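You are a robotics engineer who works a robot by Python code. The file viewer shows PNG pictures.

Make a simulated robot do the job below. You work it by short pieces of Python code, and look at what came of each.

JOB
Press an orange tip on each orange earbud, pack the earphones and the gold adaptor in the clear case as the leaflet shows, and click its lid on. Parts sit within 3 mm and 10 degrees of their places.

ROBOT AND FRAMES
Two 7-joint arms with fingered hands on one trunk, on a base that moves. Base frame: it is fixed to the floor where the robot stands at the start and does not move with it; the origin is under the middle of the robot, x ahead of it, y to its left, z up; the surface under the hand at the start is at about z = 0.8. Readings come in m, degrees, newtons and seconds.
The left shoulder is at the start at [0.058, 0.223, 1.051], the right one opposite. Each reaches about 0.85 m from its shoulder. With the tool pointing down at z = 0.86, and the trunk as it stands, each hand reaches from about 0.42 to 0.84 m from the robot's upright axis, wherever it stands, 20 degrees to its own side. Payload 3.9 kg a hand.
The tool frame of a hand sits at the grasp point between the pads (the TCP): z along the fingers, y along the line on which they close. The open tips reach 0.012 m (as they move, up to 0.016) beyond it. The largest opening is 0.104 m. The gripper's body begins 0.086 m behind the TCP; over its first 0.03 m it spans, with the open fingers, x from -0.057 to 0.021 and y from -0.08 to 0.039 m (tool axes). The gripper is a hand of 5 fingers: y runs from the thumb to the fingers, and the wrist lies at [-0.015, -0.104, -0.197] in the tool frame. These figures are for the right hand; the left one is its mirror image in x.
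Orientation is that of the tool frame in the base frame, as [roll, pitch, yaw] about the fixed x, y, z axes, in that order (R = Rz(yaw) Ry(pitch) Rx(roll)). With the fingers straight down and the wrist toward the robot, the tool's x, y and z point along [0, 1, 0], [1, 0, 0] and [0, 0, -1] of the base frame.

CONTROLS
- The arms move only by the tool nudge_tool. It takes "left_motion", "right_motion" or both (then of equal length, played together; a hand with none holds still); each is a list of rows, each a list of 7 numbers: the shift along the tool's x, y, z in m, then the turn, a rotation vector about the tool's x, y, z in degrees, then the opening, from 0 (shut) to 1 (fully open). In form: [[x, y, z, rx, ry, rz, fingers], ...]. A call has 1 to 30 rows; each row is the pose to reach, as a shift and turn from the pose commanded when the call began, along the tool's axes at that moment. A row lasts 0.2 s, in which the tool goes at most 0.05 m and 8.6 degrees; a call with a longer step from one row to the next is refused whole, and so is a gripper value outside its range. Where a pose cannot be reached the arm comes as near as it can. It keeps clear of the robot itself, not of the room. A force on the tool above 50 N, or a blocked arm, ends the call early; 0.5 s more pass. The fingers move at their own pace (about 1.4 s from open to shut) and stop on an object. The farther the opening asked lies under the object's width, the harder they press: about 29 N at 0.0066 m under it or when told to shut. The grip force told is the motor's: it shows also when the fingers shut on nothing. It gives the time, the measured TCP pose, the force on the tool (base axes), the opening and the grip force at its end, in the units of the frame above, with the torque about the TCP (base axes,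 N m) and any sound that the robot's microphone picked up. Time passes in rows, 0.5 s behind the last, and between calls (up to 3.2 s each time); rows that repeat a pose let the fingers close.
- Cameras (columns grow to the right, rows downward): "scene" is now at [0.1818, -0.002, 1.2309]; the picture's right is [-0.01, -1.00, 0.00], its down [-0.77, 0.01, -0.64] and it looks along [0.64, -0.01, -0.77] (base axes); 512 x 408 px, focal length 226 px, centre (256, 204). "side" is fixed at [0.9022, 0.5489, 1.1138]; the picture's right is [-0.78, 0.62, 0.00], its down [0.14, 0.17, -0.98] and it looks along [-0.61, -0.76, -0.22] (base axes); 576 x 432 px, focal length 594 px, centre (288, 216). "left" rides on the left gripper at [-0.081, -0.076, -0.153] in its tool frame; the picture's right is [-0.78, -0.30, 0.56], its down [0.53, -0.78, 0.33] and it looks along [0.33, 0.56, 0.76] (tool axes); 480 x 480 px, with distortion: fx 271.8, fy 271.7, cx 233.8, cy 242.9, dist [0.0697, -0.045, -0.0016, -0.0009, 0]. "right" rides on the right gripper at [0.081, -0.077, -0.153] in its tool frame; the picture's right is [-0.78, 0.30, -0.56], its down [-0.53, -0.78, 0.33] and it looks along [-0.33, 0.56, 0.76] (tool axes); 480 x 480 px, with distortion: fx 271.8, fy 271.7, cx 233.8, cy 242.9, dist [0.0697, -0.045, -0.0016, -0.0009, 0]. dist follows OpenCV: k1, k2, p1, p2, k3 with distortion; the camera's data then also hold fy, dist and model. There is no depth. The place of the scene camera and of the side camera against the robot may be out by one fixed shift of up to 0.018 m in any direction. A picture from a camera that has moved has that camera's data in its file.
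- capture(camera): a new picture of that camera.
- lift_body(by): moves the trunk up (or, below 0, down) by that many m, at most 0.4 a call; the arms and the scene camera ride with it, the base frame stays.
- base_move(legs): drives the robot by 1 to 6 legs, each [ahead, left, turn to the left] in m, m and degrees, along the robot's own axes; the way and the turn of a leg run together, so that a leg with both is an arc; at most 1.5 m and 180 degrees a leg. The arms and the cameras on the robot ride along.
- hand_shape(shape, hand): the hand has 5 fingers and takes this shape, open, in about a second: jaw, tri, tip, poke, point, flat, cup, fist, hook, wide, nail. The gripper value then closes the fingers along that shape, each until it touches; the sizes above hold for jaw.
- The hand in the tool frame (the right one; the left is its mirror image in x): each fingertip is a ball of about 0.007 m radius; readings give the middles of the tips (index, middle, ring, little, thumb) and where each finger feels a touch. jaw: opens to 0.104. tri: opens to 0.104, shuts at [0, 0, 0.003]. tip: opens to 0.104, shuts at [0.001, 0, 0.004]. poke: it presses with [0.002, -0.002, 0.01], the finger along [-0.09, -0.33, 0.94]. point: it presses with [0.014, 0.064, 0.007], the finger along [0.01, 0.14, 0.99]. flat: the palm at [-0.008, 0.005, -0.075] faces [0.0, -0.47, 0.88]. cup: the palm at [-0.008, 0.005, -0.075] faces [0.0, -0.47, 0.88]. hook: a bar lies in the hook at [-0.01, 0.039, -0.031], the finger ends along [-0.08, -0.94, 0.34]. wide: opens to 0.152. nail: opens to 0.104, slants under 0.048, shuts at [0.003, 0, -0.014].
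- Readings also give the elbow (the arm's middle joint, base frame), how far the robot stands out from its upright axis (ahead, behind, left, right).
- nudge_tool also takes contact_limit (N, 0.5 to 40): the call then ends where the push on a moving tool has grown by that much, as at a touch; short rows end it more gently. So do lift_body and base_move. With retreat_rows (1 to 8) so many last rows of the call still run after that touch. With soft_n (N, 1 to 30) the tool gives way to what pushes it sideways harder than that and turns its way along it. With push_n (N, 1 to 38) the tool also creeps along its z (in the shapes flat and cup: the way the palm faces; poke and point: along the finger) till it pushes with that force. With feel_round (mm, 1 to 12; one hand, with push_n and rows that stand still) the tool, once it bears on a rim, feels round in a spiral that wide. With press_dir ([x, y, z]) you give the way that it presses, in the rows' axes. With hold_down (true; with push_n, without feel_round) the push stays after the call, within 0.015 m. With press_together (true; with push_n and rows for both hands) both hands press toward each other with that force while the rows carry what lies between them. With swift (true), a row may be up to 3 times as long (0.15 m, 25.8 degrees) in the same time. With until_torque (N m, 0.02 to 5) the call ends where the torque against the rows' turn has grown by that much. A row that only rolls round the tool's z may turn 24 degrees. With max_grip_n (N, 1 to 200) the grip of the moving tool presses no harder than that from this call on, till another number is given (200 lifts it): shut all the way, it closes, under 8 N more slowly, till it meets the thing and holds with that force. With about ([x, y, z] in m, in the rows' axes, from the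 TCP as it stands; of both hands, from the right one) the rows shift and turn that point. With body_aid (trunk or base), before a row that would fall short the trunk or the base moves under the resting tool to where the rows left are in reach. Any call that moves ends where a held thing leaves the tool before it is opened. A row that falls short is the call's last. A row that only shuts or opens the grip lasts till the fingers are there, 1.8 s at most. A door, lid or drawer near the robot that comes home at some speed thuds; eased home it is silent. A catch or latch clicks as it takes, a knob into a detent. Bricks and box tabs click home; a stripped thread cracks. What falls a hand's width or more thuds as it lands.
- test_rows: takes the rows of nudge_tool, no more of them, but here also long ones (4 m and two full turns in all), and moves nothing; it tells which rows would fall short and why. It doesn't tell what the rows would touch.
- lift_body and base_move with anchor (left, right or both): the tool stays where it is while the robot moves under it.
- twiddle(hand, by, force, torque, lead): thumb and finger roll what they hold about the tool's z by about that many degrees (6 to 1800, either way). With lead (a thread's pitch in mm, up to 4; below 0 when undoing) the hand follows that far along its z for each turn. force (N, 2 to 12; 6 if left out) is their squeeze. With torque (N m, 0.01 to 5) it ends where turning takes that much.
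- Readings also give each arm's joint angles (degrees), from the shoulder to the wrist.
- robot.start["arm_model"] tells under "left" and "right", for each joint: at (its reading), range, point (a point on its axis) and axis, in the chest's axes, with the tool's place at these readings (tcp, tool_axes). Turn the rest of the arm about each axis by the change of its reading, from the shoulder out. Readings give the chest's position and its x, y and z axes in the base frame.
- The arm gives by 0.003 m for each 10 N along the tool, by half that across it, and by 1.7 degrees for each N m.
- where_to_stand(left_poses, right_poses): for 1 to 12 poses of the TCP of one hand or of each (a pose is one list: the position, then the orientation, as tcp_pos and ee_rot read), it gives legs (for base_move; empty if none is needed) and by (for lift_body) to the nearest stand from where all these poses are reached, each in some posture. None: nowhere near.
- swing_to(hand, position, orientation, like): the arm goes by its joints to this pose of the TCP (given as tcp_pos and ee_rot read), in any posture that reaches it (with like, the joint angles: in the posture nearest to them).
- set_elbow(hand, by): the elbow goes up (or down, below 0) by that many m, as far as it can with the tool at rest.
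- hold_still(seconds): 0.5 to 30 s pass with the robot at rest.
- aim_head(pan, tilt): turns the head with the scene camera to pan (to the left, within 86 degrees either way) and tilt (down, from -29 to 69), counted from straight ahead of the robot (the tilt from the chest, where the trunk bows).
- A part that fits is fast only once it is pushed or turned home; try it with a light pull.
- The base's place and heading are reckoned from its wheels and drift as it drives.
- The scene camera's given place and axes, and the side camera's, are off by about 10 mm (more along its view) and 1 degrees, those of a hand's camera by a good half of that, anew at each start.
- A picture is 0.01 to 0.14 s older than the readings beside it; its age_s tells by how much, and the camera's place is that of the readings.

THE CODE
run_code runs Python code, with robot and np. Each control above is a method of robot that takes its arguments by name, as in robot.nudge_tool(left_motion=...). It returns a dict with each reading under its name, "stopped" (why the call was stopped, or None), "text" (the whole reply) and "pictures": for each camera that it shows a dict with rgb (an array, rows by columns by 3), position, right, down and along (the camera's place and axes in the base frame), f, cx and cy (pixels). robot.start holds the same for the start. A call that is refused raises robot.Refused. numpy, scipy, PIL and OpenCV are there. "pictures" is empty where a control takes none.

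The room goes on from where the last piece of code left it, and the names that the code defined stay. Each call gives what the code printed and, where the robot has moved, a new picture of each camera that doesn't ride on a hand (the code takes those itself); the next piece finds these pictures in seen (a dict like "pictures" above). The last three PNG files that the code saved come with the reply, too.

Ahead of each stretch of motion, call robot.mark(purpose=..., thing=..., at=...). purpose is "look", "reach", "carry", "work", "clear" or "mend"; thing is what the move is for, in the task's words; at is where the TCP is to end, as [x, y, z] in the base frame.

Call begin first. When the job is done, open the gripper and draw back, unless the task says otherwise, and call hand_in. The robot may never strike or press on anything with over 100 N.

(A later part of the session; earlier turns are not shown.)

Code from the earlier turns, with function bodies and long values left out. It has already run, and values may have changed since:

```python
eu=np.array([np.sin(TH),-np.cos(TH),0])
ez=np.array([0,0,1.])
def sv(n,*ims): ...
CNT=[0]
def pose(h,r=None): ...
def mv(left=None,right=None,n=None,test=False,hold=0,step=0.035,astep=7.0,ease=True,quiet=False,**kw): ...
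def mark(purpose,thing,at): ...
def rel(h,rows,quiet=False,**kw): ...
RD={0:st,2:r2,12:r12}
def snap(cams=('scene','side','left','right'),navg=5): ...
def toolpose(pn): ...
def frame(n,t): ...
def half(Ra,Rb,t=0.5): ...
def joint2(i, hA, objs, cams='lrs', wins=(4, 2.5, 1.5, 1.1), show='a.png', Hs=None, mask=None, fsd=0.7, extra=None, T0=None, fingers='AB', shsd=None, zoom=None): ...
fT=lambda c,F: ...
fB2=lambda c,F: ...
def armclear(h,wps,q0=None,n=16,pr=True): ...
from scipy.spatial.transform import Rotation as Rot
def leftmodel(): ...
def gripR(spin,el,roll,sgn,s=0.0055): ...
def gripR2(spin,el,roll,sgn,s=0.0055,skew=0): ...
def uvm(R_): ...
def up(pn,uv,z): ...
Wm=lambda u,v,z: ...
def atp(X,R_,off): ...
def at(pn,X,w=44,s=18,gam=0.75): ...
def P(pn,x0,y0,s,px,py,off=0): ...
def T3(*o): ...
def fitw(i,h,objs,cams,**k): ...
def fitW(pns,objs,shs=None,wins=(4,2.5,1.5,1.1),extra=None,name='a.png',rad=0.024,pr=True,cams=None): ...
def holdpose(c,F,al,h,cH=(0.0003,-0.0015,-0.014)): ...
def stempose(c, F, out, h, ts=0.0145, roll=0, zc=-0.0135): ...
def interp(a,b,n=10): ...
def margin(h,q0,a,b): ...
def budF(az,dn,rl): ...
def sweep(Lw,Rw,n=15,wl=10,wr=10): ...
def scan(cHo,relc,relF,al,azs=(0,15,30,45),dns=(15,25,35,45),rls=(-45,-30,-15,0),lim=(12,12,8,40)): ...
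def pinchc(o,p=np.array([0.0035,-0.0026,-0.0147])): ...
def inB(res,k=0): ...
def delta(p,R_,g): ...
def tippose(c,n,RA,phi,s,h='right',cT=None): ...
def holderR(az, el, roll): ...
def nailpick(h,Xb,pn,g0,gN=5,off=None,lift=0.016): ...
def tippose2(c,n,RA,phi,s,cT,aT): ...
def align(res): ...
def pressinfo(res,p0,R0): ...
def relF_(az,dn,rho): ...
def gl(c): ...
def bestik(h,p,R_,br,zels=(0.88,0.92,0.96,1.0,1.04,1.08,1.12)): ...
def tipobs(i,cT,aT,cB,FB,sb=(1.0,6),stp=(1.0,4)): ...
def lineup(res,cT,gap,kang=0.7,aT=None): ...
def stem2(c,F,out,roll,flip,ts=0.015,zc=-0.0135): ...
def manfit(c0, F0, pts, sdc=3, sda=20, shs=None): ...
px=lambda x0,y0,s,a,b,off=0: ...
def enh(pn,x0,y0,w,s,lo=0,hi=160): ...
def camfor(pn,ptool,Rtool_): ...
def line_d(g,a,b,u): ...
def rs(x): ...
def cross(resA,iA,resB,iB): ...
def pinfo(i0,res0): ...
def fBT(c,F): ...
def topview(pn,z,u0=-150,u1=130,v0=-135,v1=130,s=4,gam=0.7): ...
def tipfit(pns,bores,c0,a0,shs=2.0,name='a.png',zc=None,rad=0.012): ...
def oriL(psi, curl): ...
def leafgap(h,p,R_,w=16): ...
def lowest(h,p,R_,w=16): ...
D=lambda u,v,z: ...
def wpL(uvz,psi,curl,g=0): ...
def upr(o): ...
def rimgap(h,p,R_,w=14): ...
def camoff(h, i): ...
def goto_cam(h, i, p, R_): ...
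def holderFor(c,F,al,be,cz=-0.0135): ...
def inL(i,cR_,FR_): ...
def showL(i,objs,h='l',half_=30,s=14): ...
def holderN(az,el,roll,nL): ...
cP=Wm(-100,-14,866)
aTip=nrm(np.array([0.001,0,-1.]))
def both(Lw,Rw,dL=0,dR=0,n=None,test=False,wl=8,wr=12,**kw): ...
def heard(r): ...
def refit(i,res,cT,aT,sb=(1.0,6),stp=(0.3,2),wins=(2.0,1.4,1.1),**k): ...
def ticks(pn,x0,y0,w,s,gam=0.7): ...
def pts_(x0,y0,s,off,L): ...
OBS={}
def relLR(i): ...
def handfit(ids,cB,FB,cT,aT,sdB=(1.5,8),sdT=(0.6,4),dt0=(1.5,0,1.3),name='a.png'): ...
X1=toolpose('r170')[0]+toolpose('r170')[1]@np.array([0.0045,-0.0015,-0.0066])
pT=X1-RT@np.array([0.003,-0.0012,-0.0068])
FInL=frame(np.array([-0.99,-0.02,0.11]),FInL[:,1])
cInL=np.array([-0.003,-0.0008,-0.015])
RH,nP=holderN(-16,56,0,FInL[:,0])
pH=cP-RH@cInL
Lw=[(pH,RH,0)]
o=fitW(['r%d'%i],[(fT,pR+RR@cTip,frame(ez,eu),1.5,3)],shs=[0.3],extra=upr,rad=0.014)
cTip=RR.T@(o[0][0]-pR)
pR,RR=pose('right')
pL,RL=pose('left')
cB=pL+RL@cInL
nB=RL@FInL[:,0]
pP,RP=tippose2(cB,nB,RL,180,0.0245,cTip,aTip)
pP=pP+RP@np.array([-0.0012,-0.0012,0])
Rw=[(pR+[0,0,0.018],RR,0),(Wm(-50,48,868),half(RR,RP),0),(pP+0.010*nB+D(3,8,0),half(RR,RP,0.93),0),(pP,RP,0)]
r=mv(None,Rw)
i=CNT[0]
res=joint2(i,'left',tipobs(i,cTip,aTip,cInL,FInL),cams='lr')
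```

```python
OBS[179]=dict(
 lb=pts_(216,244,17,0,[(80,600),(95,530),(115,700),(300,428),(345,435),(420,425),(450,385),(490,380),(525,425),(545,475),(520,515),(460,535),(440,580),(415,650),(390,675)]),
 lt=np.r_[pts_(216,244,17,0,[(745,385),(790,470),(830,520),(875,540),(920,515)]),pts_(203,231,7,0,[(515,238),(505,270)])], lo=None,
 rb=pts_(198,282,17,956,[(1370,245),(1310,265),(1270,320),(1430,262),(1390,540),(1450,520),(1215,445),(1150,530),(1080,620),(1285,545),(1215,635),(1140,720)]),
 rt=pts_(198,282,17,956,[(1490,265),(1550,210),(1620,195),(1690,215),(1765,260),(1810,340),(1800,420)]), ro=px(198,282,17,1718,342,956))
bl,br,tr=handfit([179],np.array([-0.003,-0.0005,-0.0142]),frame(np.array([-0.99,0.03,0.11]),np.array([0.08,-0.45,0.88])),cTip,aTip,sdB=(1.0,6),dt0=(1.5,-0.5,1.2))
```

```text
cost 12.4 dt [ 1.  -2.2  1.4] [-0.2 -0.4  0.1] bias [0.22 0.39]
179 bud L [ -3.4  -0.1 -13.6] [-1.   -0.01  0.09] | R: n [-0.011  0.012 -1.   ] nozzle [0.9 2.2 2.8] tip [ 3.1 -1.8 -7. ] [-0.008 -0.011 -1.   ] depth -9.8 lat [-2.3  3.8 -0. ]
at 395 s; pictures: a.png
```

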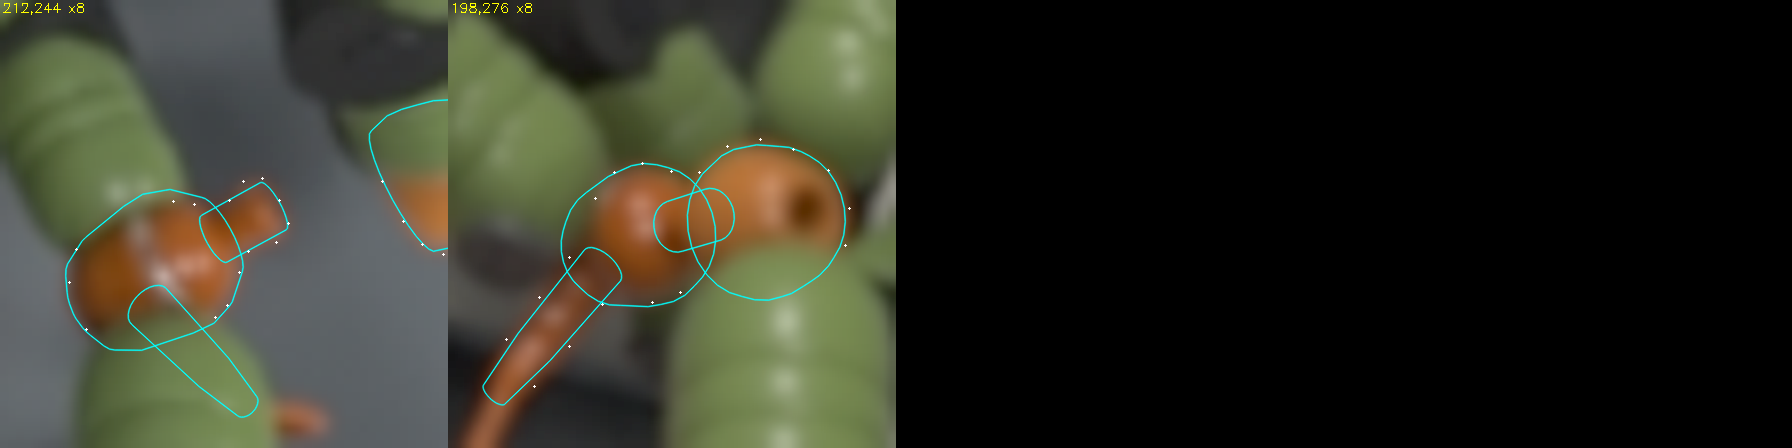

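```python
d=np.array([-0.0022,0.0036,0.0058])
mark('work','orange tip 1',pose('right')[0]+pose('right')[1]@d)
r=rel('right',[[*(d*[0.8,0.8,0.4]),0,0,0,0],[*d,0,0,0,0]],contact_limit=2.2); heard(r); print(r['right_touch'],r['left_touch'],r['left_grip_width'])
snap(navg=8); i=CNT[0]
sv('b.png',ticks('l%d'%i,218,246,54,17),ticks('r%d'%i,198,282,54,17))
```

```text
stopped: None | clock 395.8 | {'left_touch': [[-0.0038, 0.0064, -0.0153], None, None, None, [-0.0035, -0.0061, -0.0133]], 'right_touch': [[0.0017, 0.004, -0.0101], None, None, None, [0.0027, -0.0064, -0.0105]], "right joints allow a turn about the tool's z of": [150.0, -300.0], 'stops so far': 1}
right uvz [-93.386  -9.738 875.3  ] rot [146.3, 0.0, 143.7] F [0.5, 0.8, -0.8] T [0.02, 0.01, 0.01] w 0.0067 gf 5.7 idx [0.0041, 0.0092, -0.0136] th [0.0031, -0.0122, -0.0146] q [86.4, 42.7, -86.8, 112.3, 38.5, -23.4, 43.2]
[[0.0017, 0.004, -0.0101], None, None, None, [0.0027, -0.0064, -0.0105]] [[-0.0038, 0.0064, -0.0153], None, None, None, [-0.0035, -0.0061, -0.0133]] 0.0074
snap 180
at 396 s; pictures: scene, side, b.png
```

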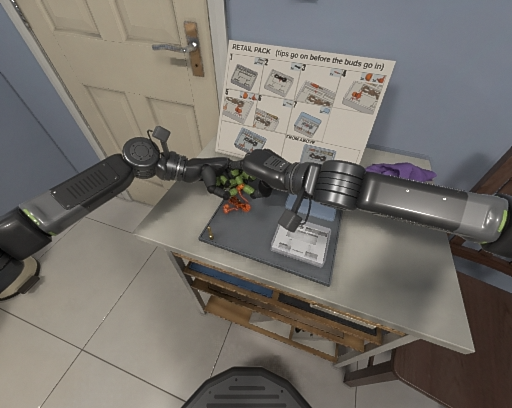

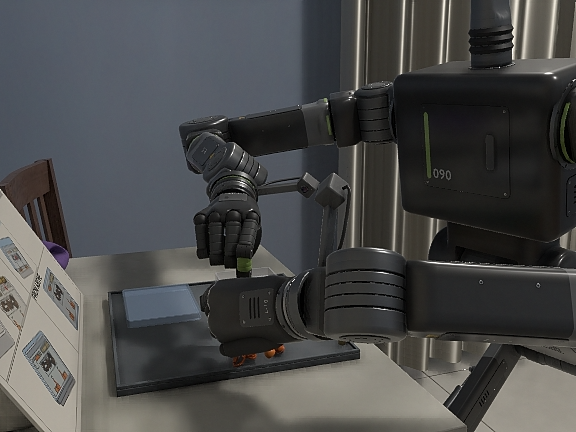

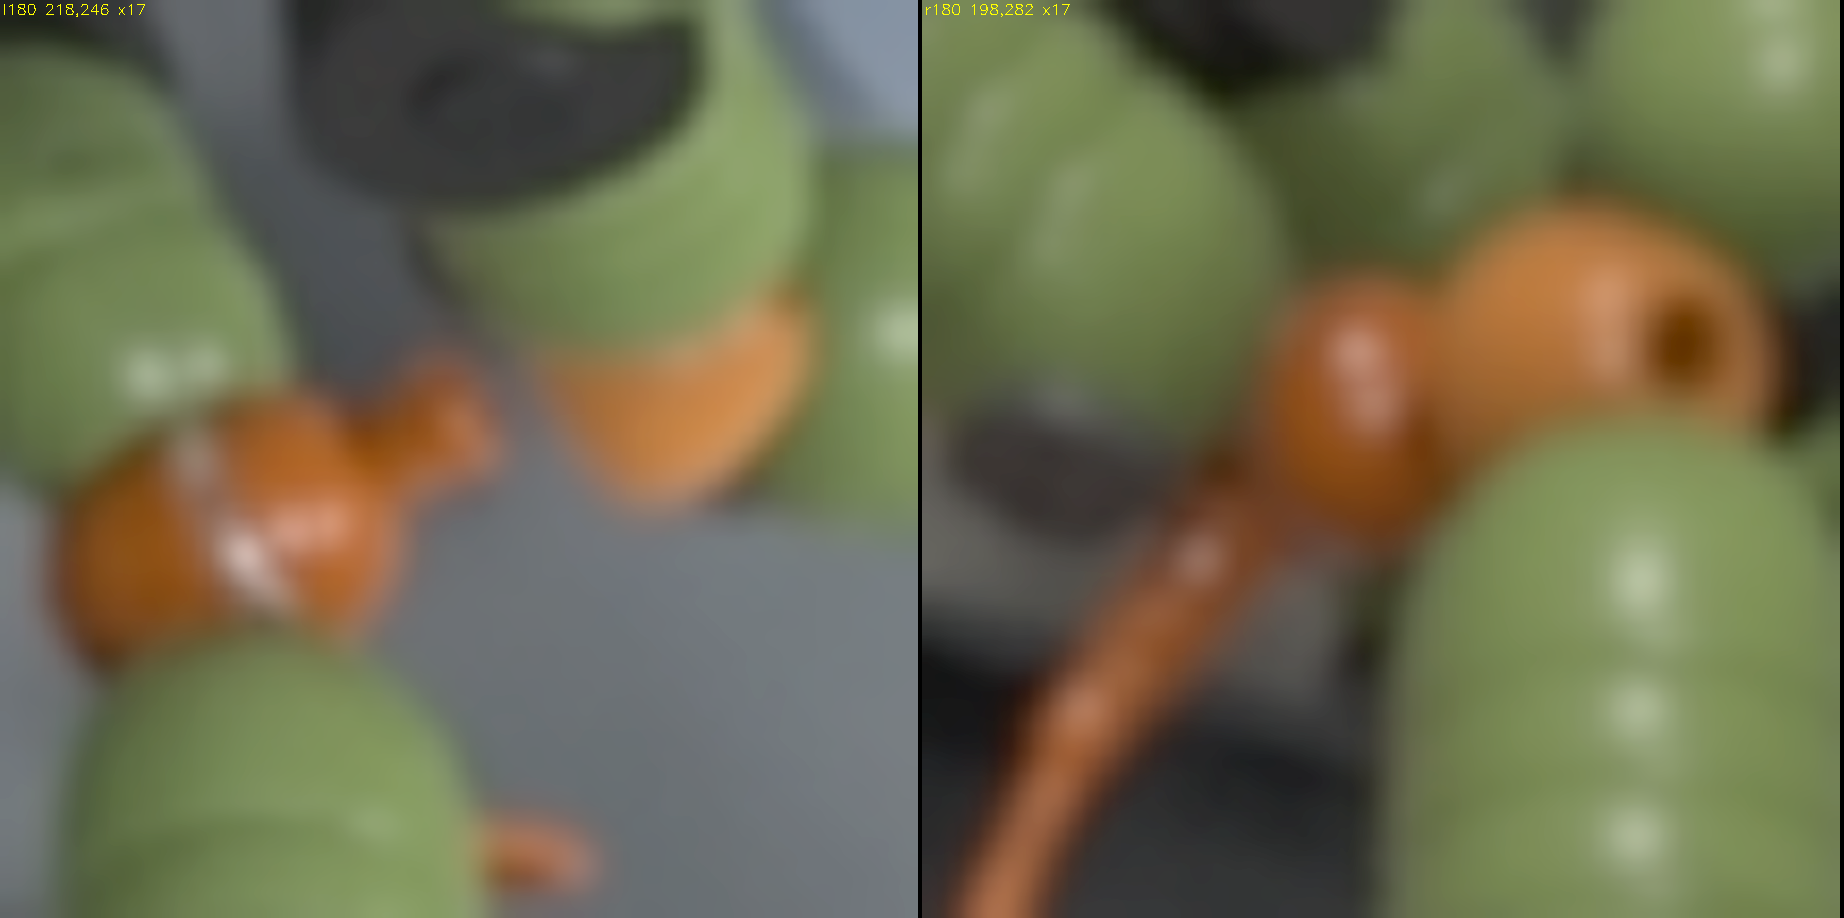

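```python
OBS[180]=dict(
 lb=pts_(218,246,17,0,[(48,570),(60,500),(90,675),(265,392),(315,402),(385,395),(415,352),(450,347),(485,390),(503,440),(480,480),(425,500),(405,545),(380,615),(355,640)]),
 lt=pts_(218,246,17,0,[(530,365),(570,440),(615,500),(655,520),(715,490),(775,425),(812,340),(805,290)]), lo=None,
 rb=pts_(198,282,17,922,[(1365,270),(1305,288),(1262,350),(1420,285),(1370,570),(1320,555),(1200,470),(1130,560),(1060,660),(1270,580),(1195,675),(1120,765)]),
 rt=pts_(198,282,17,922,[(1455,268),(1515,212),(1585,195),(1660,215),(1735,262),(1780,345),(1768,425)]), ro=px(198,282,17,1685,342,922))
bl,br,tr=handfit([179,180],*bl,cTip,aTip,sdB=(1.0,6),dt0=(1.3,-1.3,1.2))
sv('b.png',ticks('l131',218,246,54,9),ticks('r131',198,282,54,9),ticks('l132',218,246,54,9),ticks('r132',198,282,54,9))
for k in (131,132,133,134,135):
    p0_,R0_=toolpose('r131'); print(k,(R0_.T@(toolpose('r%d'%k)[0]-p0_)*1000).round(1),(R0_.T@(toolpose('l%d'%k)[0]-toolpose('l131')[0])*1000).round(1),(R0_.T@np.array(RD[k]['right_wrist_force'])).round(1))
```

```text
cost 23.2 dt [ 0.8 -2.1  1.4] [ 0.1 -0.4  0.4 -0.3  0.1 -0.3] bias [0.18 0.36]
179 bud L [ -3.2   0.1 -13.3] [-1.   -0.01  0.09] | R: n [-0.012  0.015 -1.   ] nozzle [0.8 2.2 2.9] tip [ 3.  -1.7 -6.9] [-0.006 -0.016 -1.   ] depth -9.9 lat [-2.3  3.7 -0. ]
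180 bud L [ -3.2   0.1 -13.3] [-1.   -0.01  0.09] | R: n [-0.01   0.014 -1.   ] nozzle [ 2.3 -0.6 -3.1] tip [ 3.  -1.7 -6.9] [-0.006 -0.016 -1.   ] depth -3.8 lat [-0.8  1.  -0. ]
131 [0. 0. 0.] [0. 0. 0.] [0.5 0.6 0.7]
132 [-2.6  0.8  5.6] [1.3 0.4 0.8] [-0.3  0.6 -0.9]
133 [-0.7  1.3  6.4] [ 1.  -0.5  1.8] [-1.7  0.6 -2. ]
134 [-1.4  2.4  8.8] [ 0.9 -0.5  1.9] [-0.1  0.8 -4.2]
135 [-2.3  2.6 15.8] [0.6 0.  3.7] [-2.2  0.1 -7. ]
at 396 s; pictures: a.png, b.png
```

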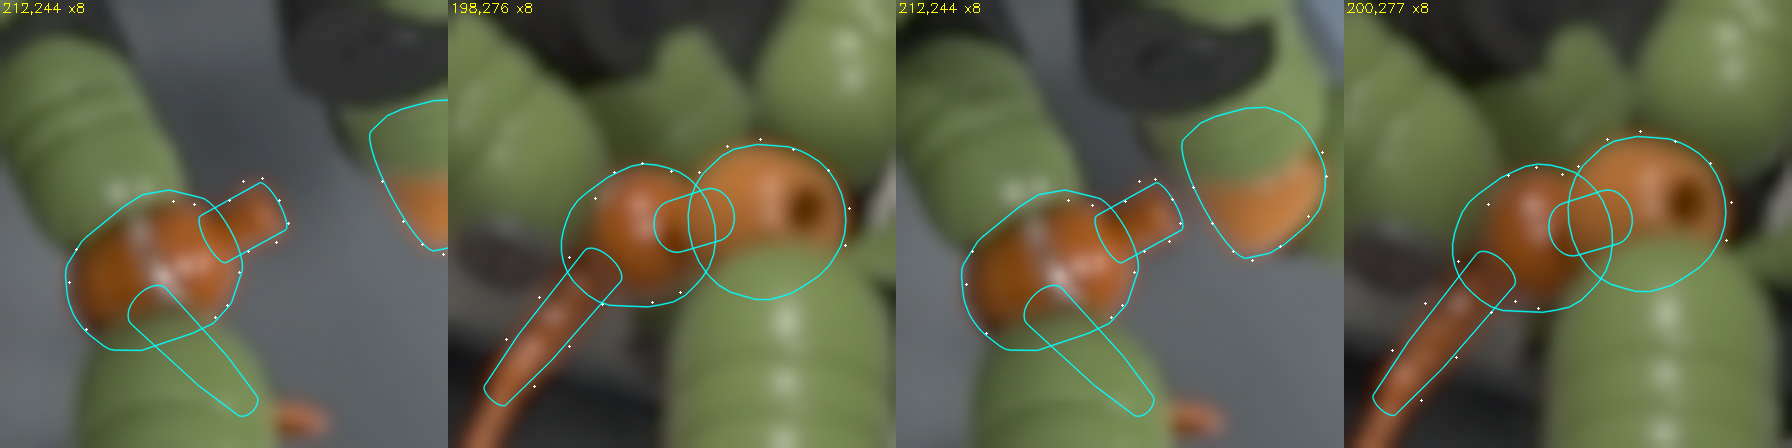

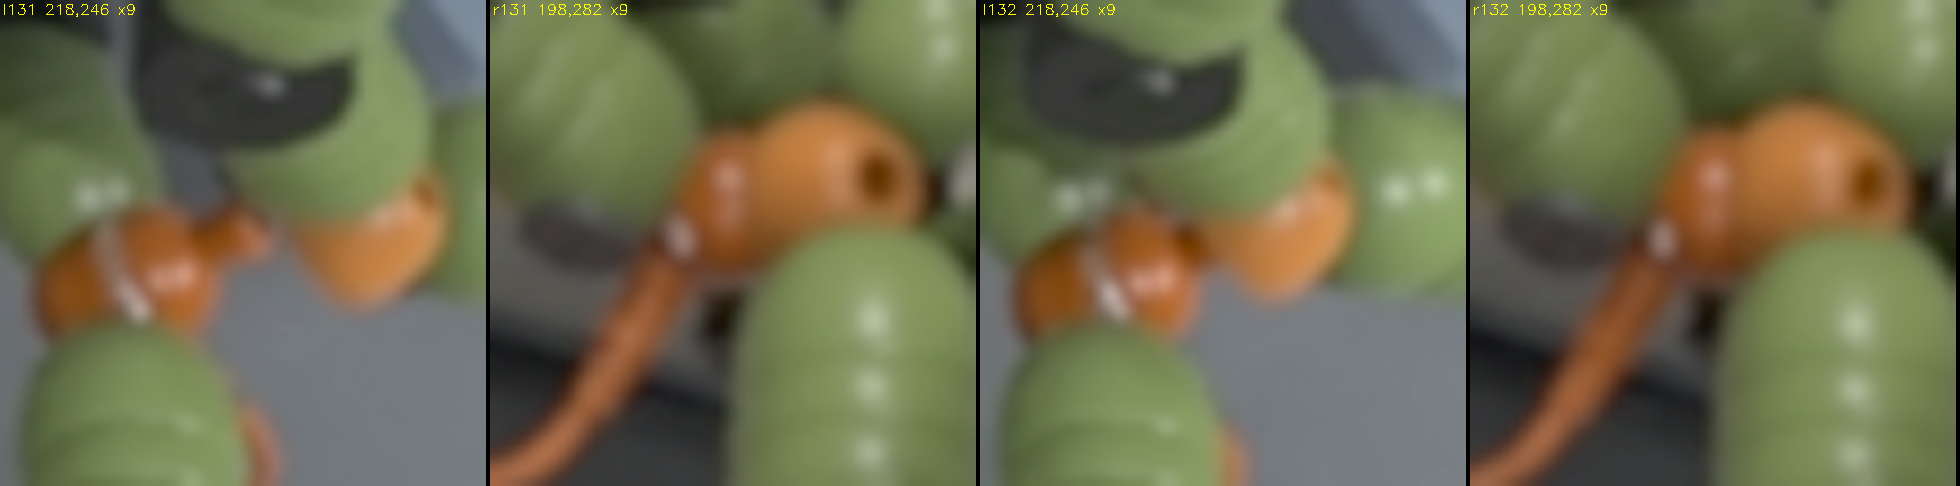

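```python
r=rel('left',[[0]*7],max_grip_n=14); print(r['left_touch'])
d=np.array([-0.0008,0.001,0])
r=rel('right',[[*(d+[0,0,z]),0,0,0,0] for z in (0.002,0.004,0.0055,0.007,0.0085)],contact_limit=2.0); heard(r); print(r['right_touch'],r['left_touch'],r['left_grip_width'])
def pinf(i0):
    snap(navg=8); i=CNT[0]; r_=RD[i]
    p0_,R0_=toolpose('r%d'%i0); p1_,R1_=toolpose('r%d'%i); l0,L0=toolpose('l%d'%i0); l1,L1=toolpose('l%d'%i)
    print('R went',(R0_.T@(p1_-p0_)*1000).round(1),'L went',(R0_.T@(l1-l0)*1000).round(1))
    if 'right_mean force' in r_: print('mean F on R',(R1_.T@np.array(r_['right_mean force'])).round(2),'on L',(R1_.T@np.array(r_['left_mean force'])).round(2))
    print('last F on R',(R1_.T@np.array(r_['right_wrist_force'])).round(1),'on L',(R1_.T@np.array(r_['left_wrist_force'])).round(1),'wL',r_['left_grip_width'],r_['left_grasp_force'],'wR',r_['right_grip_width'],r_['right_grasp_force'])
    sv('b.png',ticks('l%d'%i,212,246,54,15),ticks('r%d'%i,198,282,54,15))
pinf(180)
```

```text
stopped: None | clock 396.5 | {'left_mean force': [0.04, -0.19, 0.24], 'left_touch': [[-0.0039, 0.0053, -0.0154], None, None, None, [-0.0029, -0.0058, -0.0141]], 'right_mean force': [-0.02, 0.05, -0.02], 'right_touch': [[0.0024, 0.0041, -0.01], None, None, None, [0.0032, -0.0069, -0.0111]], "left joints allow a turn about the tool's z of": [70.0, -130.0], 'stops so far': 1}
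left uvz [-87.413 -15.927 856.   ] rot [-177.7, 62.2, 56.1] F [-1.3, -0.3, -0.4] T [0.0, 0.0, 0.0] w 0.0068 gf 13.7 idx [-0.0036, 0.0101, -0.014] th [-0.0034, -0.0107, -0.0156] q [71.2, 35.2, -65.0, 80.7, 124.0, -52.0, 7.2]
[[-0.0039, 0.0053, -0.0154], None, None, None, [-0.0029, -0.0058, -0.0141]]
stopped: stopped in row 5 (right hand): the force on the tool changed by as much as was asked; the commanded pose now lies on the row's line, as far along as the tool got | clock 398.1 | {'left_touch': [[-0.0036, 0.0058, -0.0141], None, None, None, [-0.0022, -0.0063, -0.0137]], 'right_touch': [[0.0042, 0.0045, -0.0102], None, None, None, [0.0027, -0.0069, -0.011]], "right joints allow a turn about the tool's z of": [150.0, -300.0], 'stops so far': 1, 'stopped in row 5 (right hand)': "the force on the tool changed by as much as was asked; the commanded pose now lies on the row's line, as far along as the tool got"}
right uvz [-96.461  -6.41  872.3  ] rot [146.3, 0.0, 143.7] F [-0.2, 0.1, 1.4] T [0.0, 0.02, -0.01] w 0.0065 gf 5.5 idx [0.0041, 0.0092, -0.0136] th [0.0025, -0.0124, -0.0167] q [86.0, 41.9, -86.9, 111.1, 38.3, -23.0, 42.9]
[[0.0042, 0.0045, -0.0102], None, None, None, [0.0027, -0.0069, -0.011]] [[-0.0036, 0.0058, -0.0141], None, None, None, [-0.0022, -0.0063, -0.0137]] 0.0054
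snap 181
R went [-0.5  1.4  6.4] L went [0.1 0.8 0.5]
last F on R [ 0.2  0.7 -1.2] on L [0.5 0.7 0.4] wL 0.0054 14.3 wR 0.0065 5.5
at 398 s; pictures: scene, side, b.png
```

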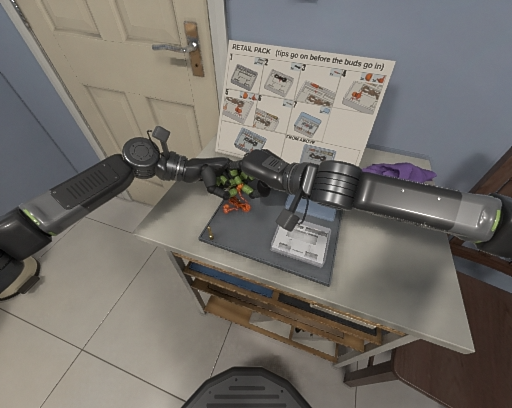

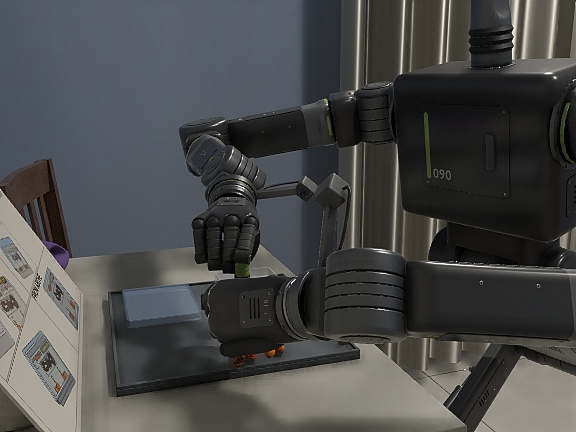

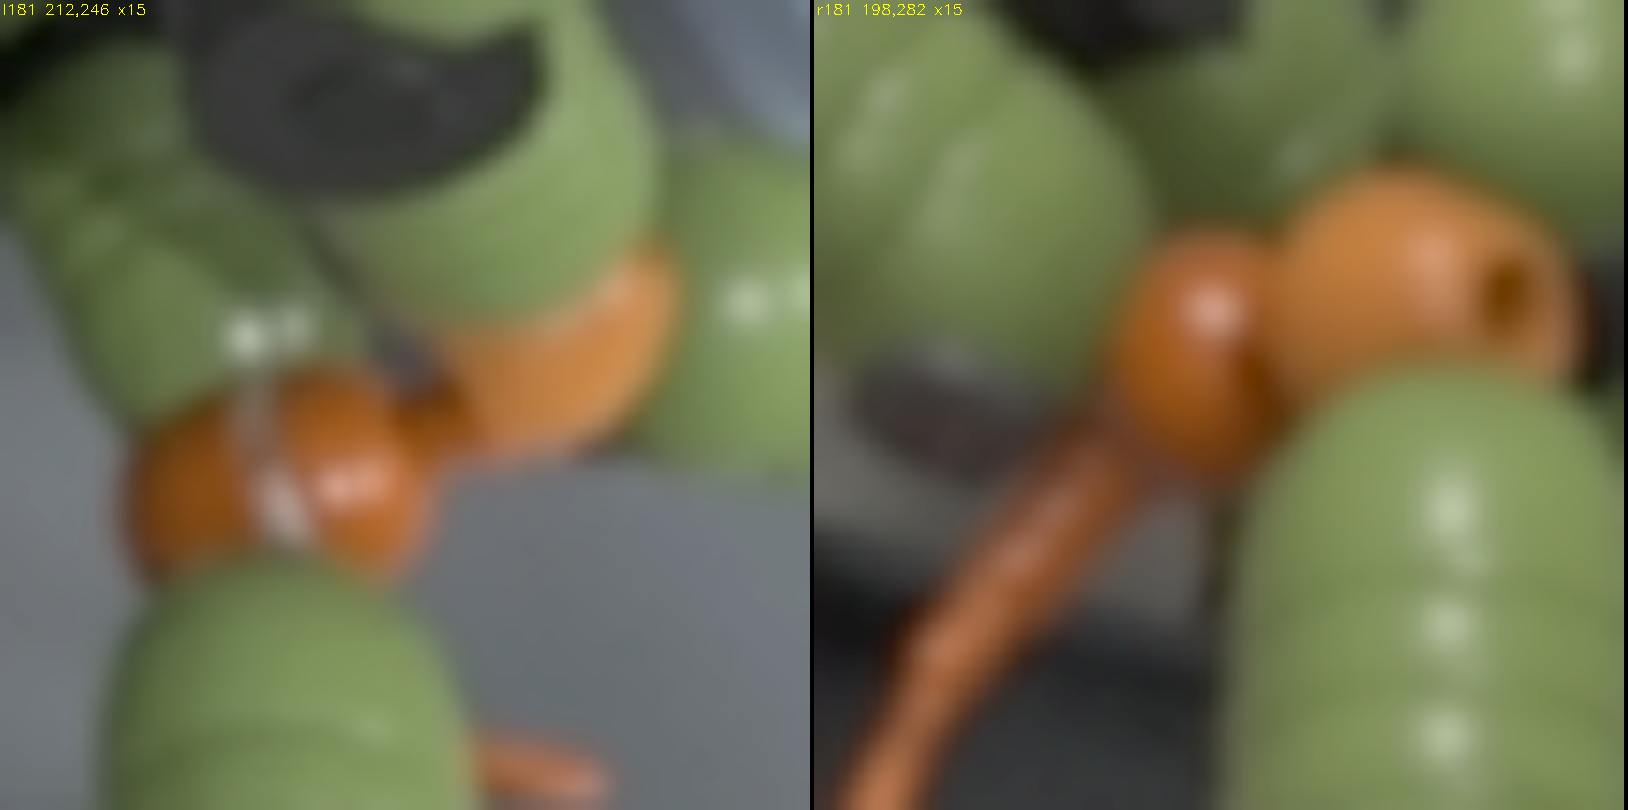

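```python
OBS[181]=dict(
 lb=pts_(212,246,15,0,[(118,510),(135,445),(140,580),(320,362),(370,372),(435,385),(440,480),(430,530),(400,580),(465,462)]),
 lt=pts_(212,246,15,0,[(440,350),(500,460),(545,462),(600,435),(650,380),(680,300),(672,250)]), lo=None,
 rb=pts_(198,282,15,814,[(1220,228),(1160,250),(1115,320),(1265,238),(1220,495),(1170,480),(1070,425),(1000,510),(925,600),(1135,520),(1060,610),(990,700)]),
 rt=pts_(198,282,15,814,[(1285,240),(1340,182),(1410,165),(1480,185),(1550,235),(1585,310),(1575,380)]), ro=px(198,282,15,1505,293,814))
b180,t180=bl,tr
bl,br,tr=handfit([181],*b180,t180[0],t180[1][:,0],sdB=(0.8,12),sdT=(0.6,10),dt0=(0.7,-2.1,1.2))
sv('b.png',ticks('l180',212,246,54,11),ticks('l181',212,246,54,11),ticks('l132',212,246,54,11))
```

```text
cost 13.1 dt [ 0.1 -1.5  0.8] [-0.2  0.2 -0.1] bias [-0.05  0.53]
181 bud L [ -2.5   0.  -13.4] [-0.98 -0.1   0.18] | R: n [ 0.077 -0.079 -0.994] nozzle [ 4.8 -3.  -7.6] tip [ 2.7 -1.4 -7.2] [-0.024  0.024 -0.999] depth 0.3 lat [ 2.1 -1.6 -0.1]
at 398 s; pictures: a.png, b.png
```

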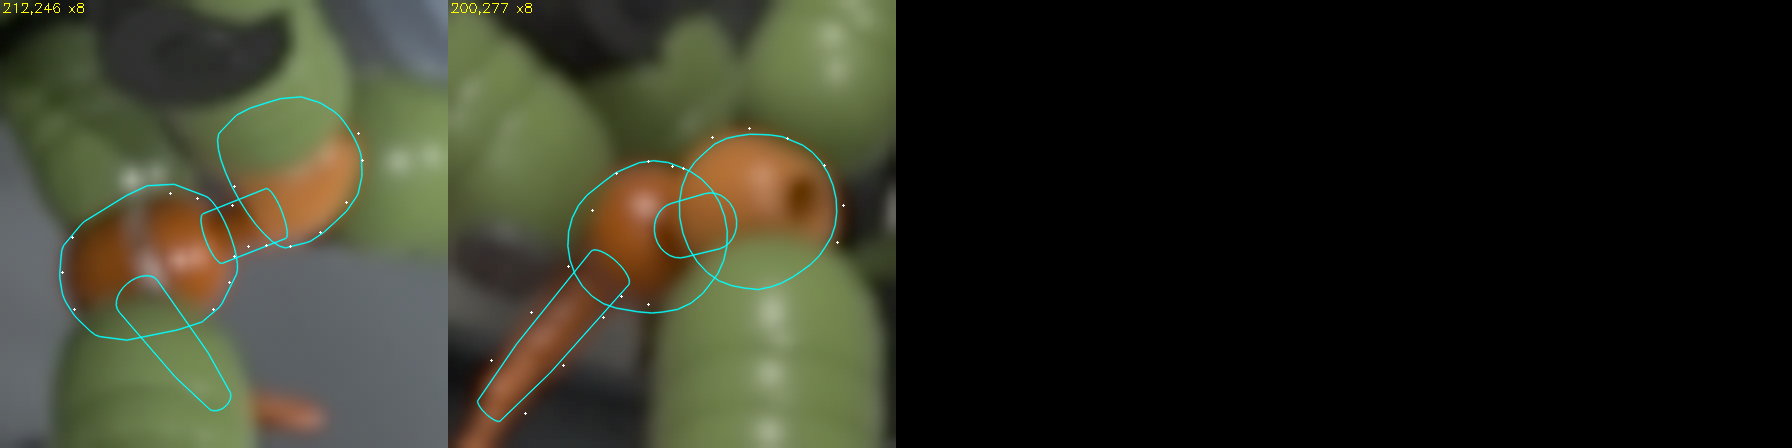

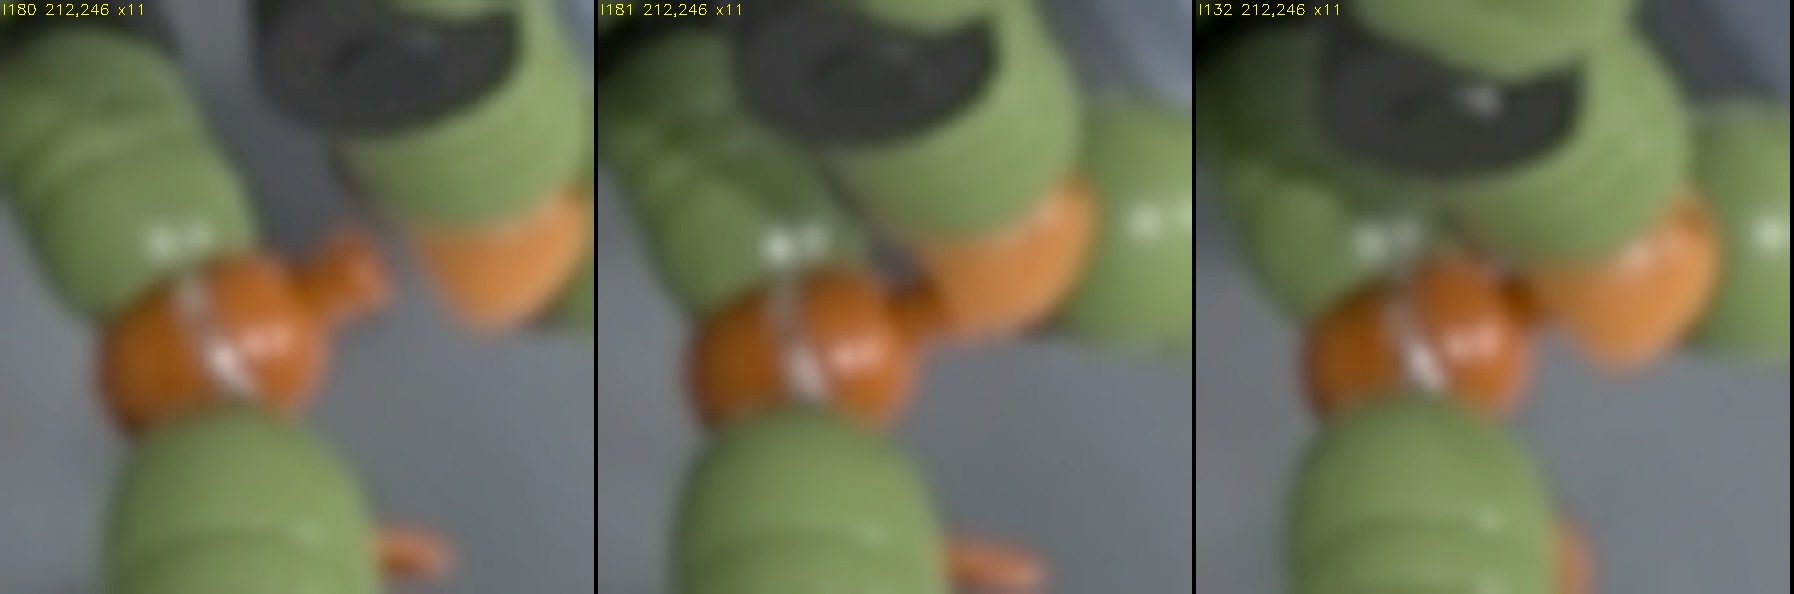

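```python
r=rel('right',[[0,0,-0.003,0,0,0,0],[0.0016,-0.0012,-0.004,0,0,0,0]]); heard(r); print(r['right_touch'],r['left_touch'],r['left_grip_width'])
snap(navg=10); i=CNT[0]
sv('b.png',ticks('l%d'%i,218,246,54,17),ticks('r%d'%i,198,282,54,17))
```

```text
stopped: None | clock 398.8 | {'left_touch': [[-0.0035, 0.0059, -0.015], None, None, None, [-0.0029, -0.0057, -0.0137]], 'right_touch': [[0.0033, 0.0038, -0.0096], None, None, None, [0.0027, -0.0066, -0.0114]], "right joints allow a turn about the tool's z of": [150.0, -300.0], 'stops so far': 1}
right uvz [-93.615  -7.152 875.4  ] rot [146.3, 0.0, 143.7] F [-0.5, 0.4, 0.2] T [0.0, 0.04, 0.0] w 0.0064 gf 6.0 idx [0.0041, 0.0092, -0.0136] th [0.002, -0.0119, -0.0153] q [86.2, 42.5, -86.7, 112.0, 38.5, -23.4, 43.0]
[[0.0033, 0.0038, -0.0096], None, None, None, [0.0027, -0.0066, -0.0114]] [[-0.0035, 0.0059, -0.015], None, None, None, [-0.0029, -0.0057, -0.0137]] 0.0056
snap 182
at 399 s; pictures: scene, side, b.png
```

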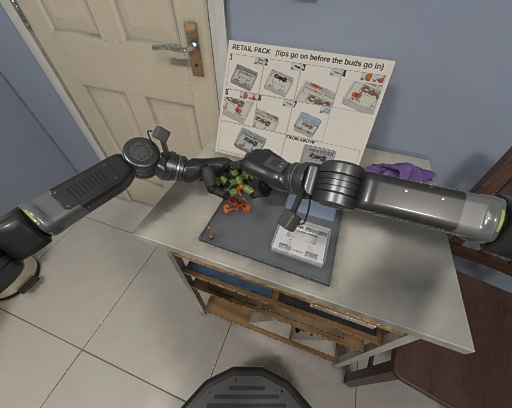

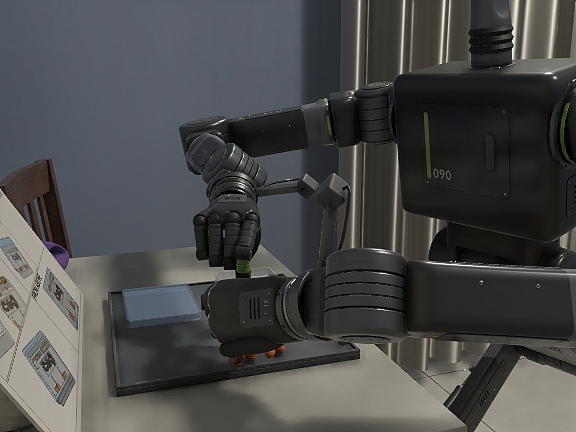

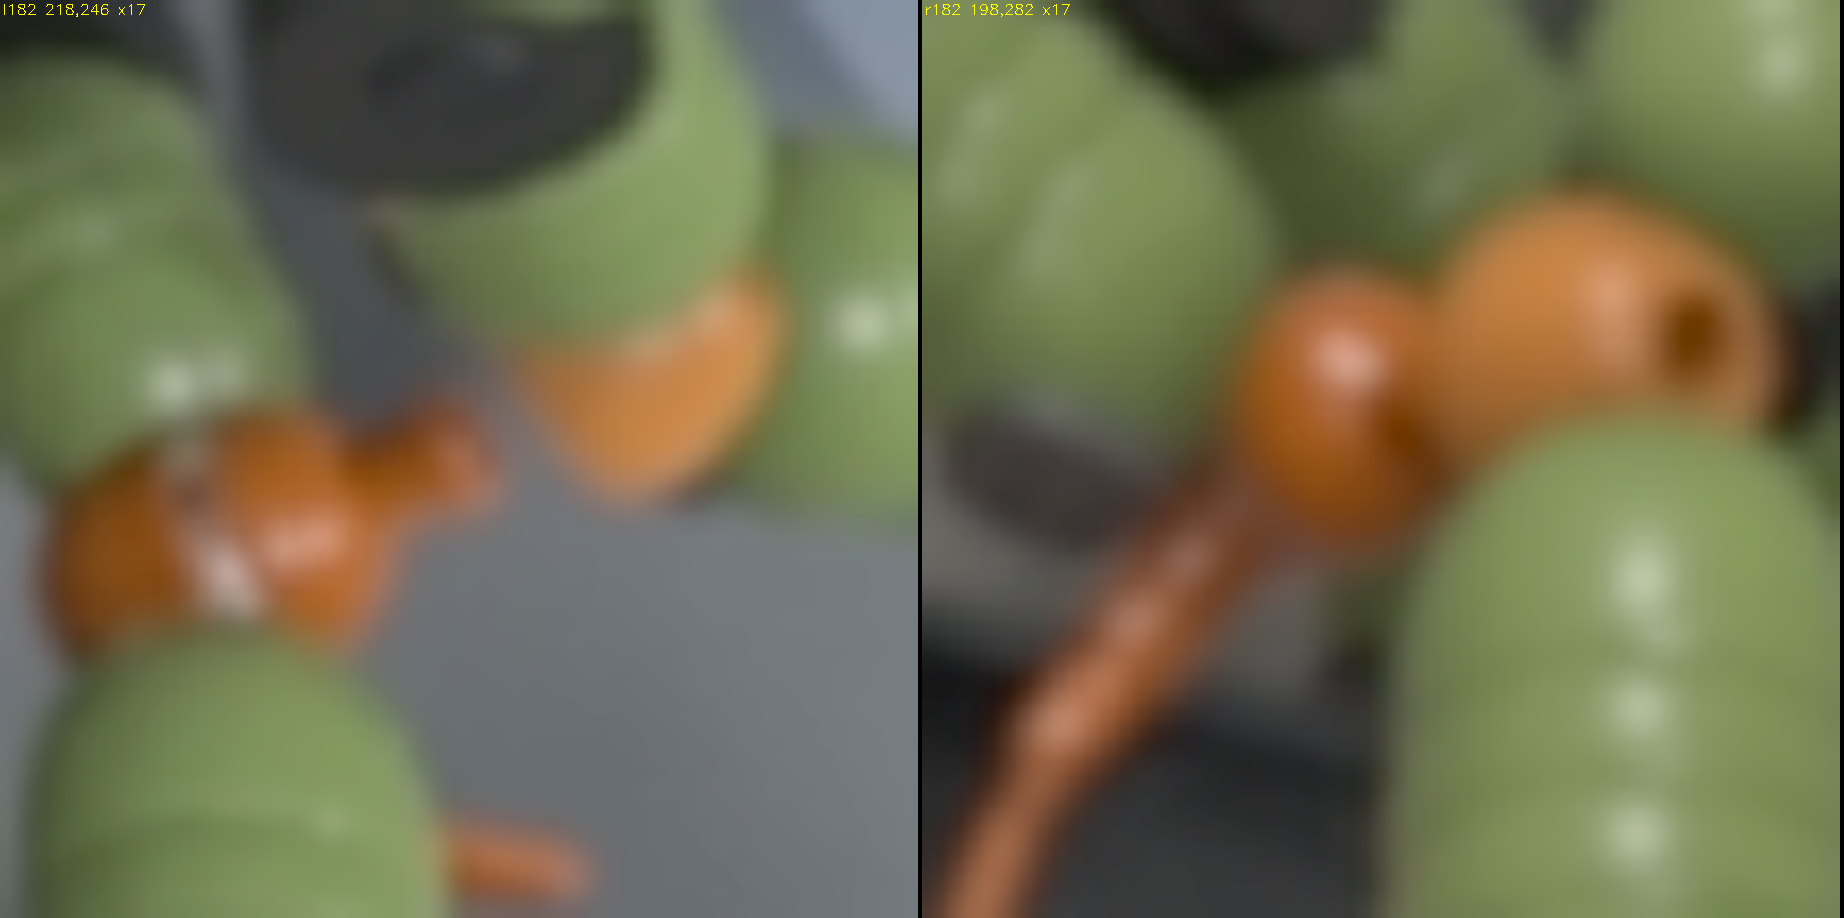

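```python
OBS[182]=dict(
 lb=pts_(218,246,17,0,[(40,585),(55,510),(70,665),(270,405),(315,412),(370,428),(410,400),(450,392),(485,430),(503,480),(480,515),(425,530),(400,565),(378,630),(350,660)]),
 lt=pts_(218,246,17,0,[(500,360),(545,425),(590,485),(630,512),(690,480),(745,420),(785,330),(775,270)]), lo=None,
 rb=pts_(198,282,17,922,[(1345,265),(1285,280),(1235,350),(1400,280),(1355,570),(1300,555),(1405,545),(1160,500),(1090,590),(1020,685),(1245,590),(1170,680),(1090,775)]),
 rt=pts_(198,282,17,922,[(1440,275),(1500,210),(1575,188),(1660,208),(1735,258),(1780,345),(1768,425)]), ro=px(198,282,17,1692,335,922))
bl,br,tr=handfit([182],*bl,tr[0],tr[1][:,0],sdB=(0.8,8),sdT=(0.5,6),dt0=(0.5,-1.8,1.1))
print([ (p_.shape,(p_.min(0)*1000).round(1),(p_.max(0)*1000).round(1)) for p_ in fB2(np.zeros(3),np.eye(3))],[(p_.min(0)*1000,p_.max(0)*1000) for p_ in fT(np.zeros(3),np.eye(3))])
p_=fB2(np.zeros(3),np.eye(3))[0]; print(sorted(set((round(a*1000,1),round(np.hypot(b,c)*1000,1)) for a,b,c in p_)))
p_=fT(np.zeros(3),np.eye(3))[0]; print(sorted(set((round(a*1000,1),round(np.hypot(b,c)*1000,1)) for a,b,c in p_)))
```

```text
cost 11.5 dt [ 0.4 -0.7  0.8] [-0.   0.3 -0.1] bias [0.17 0.45]
182 bud L [ -2.6  -0.1 -13.1] [-0.99 -0.09  0.09] | R: n [ 0.069  0.014 -0.998] nozzle [ 4.3 -1.  -2.9] tip [ 3.1 -1.5 -6.8] [-0.037  0.017 -0.999] depth -3.9 lat [ 1.1  0.6 -0. ]
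[((224, 3), array([-5.3, -6.1, -6.1]), array([8.9, 6.1, 6.1])), ((56, 3), array([ 8.4, -2.2, -2.2]), array([14.2,  2.2,  2.2])), ((84, 3), array([-2.3,  3. , -2.1]), array([ 1.9, 18.5,  2.1]))] [(array([ 0.  , -5.96, -5.96]), array([8.8 , 5.96, 5.96]))]
[(np.float64(-5.3), np.float64(1.2)), (np.float64(-4.7), np.float64(2.6)), (np.float64(-3.7), np.float64(4.2)), (np.float64(-1.5), np.float64(5.3)), (np.float64(2.8), np.float64(6.0)), (np.float64(4.8), np.float64(6.1)), (np.float64(6.7), np.float64(5.5)), (np.float64(8.9), np.float64(3.6))]
[(np.float64(0.0), np.float64(5.5)), (np.float64(1.8), np.float64(6.0)), (np.float64(3.1), np.float64(5.9)), (np.float64(4.4), np.float64(5.6)), (np.float64(5.7), np.float64(5.3)), (np.float64(7.0), np.float64(4.7)), (np.float64(8.1), np.float64(3.6)), (np.float64(8.8), np.float64(2.4))]
at 399 s; pictures: a.png
```

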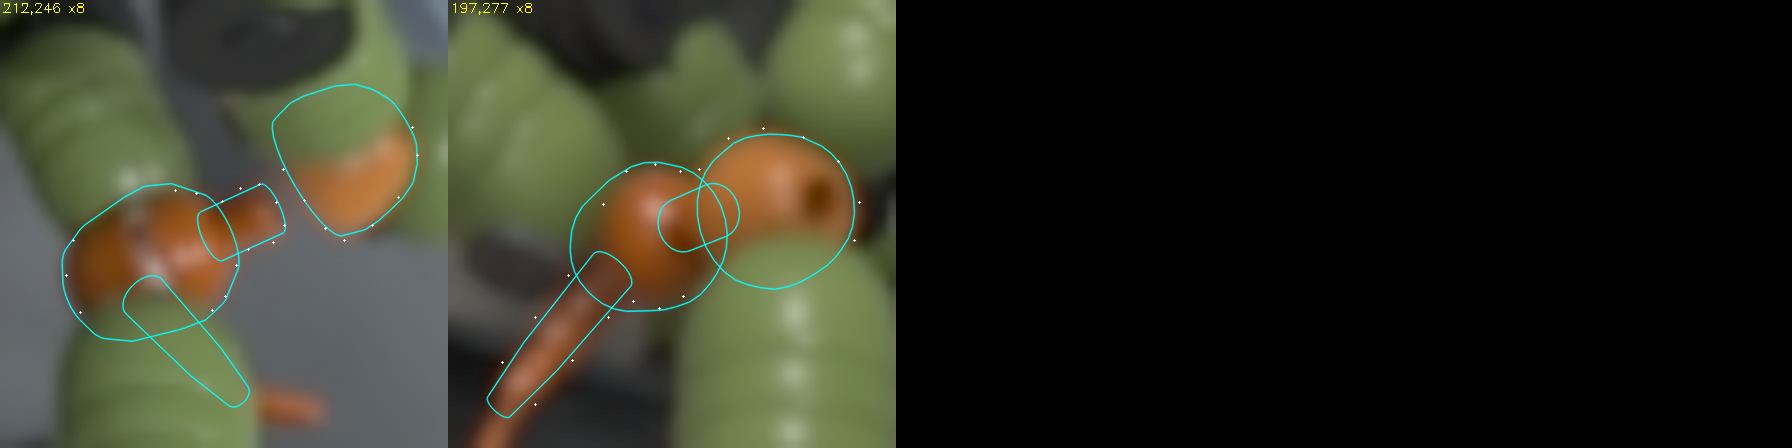

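```python
def approach(br,tr,kang=0.7,zs=(0.002,0.0005,-0.001,-0.0025,-0.004),cl=1.6,bias=(0,0,0)):
    e=br[0]+0.0142*br[1][:,0]; a=tr[1][:,0]; w=np.cross(a,br[1][:,0])*kang; a2=Rot.from_rotvec(w).as_matrix()@a
    rows=[[*(e+g*a2-tr[0]+np.array(bias)/1000),*np.degrees(w),0] for g in zs]; print(np.round(np.array(rows[0])*[1000,1000,1000,1,1,1,1],1))
    r=rel('right',rows,about=[float(x) for x in tr[0]],contact_limit=cl); heard(r); print(r['right_touch'],r['left_touch']); return r
r=approach(br,tr,zs=(0.0028,0.0012,-0.0002,-0.0015,-0.003))
pinf(182)
```

```text
[ 1.4  0.5  1.1 -0.1 -4.3 -0.1  0. ]
stopped: stopped in row 5 (right hand): the force on the tool changed by as much as was asked; the commanded pose now lies on the row's line, as far along as the tool got | clock 400.2 | {'left_touch': [[-0.0036, 0.0053, -0.0143], None, None, None, [-0.0031, -0.0057, -0.0137]], 'right_touch': [[0.0038, 0.004, -0.0104], None, None, None, [0.003, -0.0071, -0.0109]], "right joints allow a turn about the tool's z of": [100.0, -310.0], 'stops so far': 1, 'stopped in row 5 (right hand)': "the force on the tool changed by as much as was asked; the commanded pose now lies on the row's line, as far along as the tool got"}
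right uvz [-96.033  -9.242 872.4  ] rot [145.9, 3.7, 141.2] F [0.2, -0.2, 1.6] T [0.02, -0.04, 0.0] w 0.0065 gf 6.0 idx [0.0041, 0.0092, -0.0136] th [0.002, -0.0119, -0.0153] q [82.2, 41.3, -82.9, 114.1, 30.4, -29.3, 45.4]
[[0.0038, 0.004, -0.0104], None, None, None, [0.003, -0.0071, -0.0109]] [[-0.0036, 0.0053, -0.0143], None, None, None, [-0.0031, -0.0057, -0.0137]]
snap 183
R went [0.6 1.6 3.8] L went [0.1 0.  0.6]
last F on R [-0.4  0.9 -1.3] on L [-0.2 -0.3  0.4] wL 0.0061 13.9 wR 0.0065 6.0
at 400 s; pictures: scene, side, b.png
```

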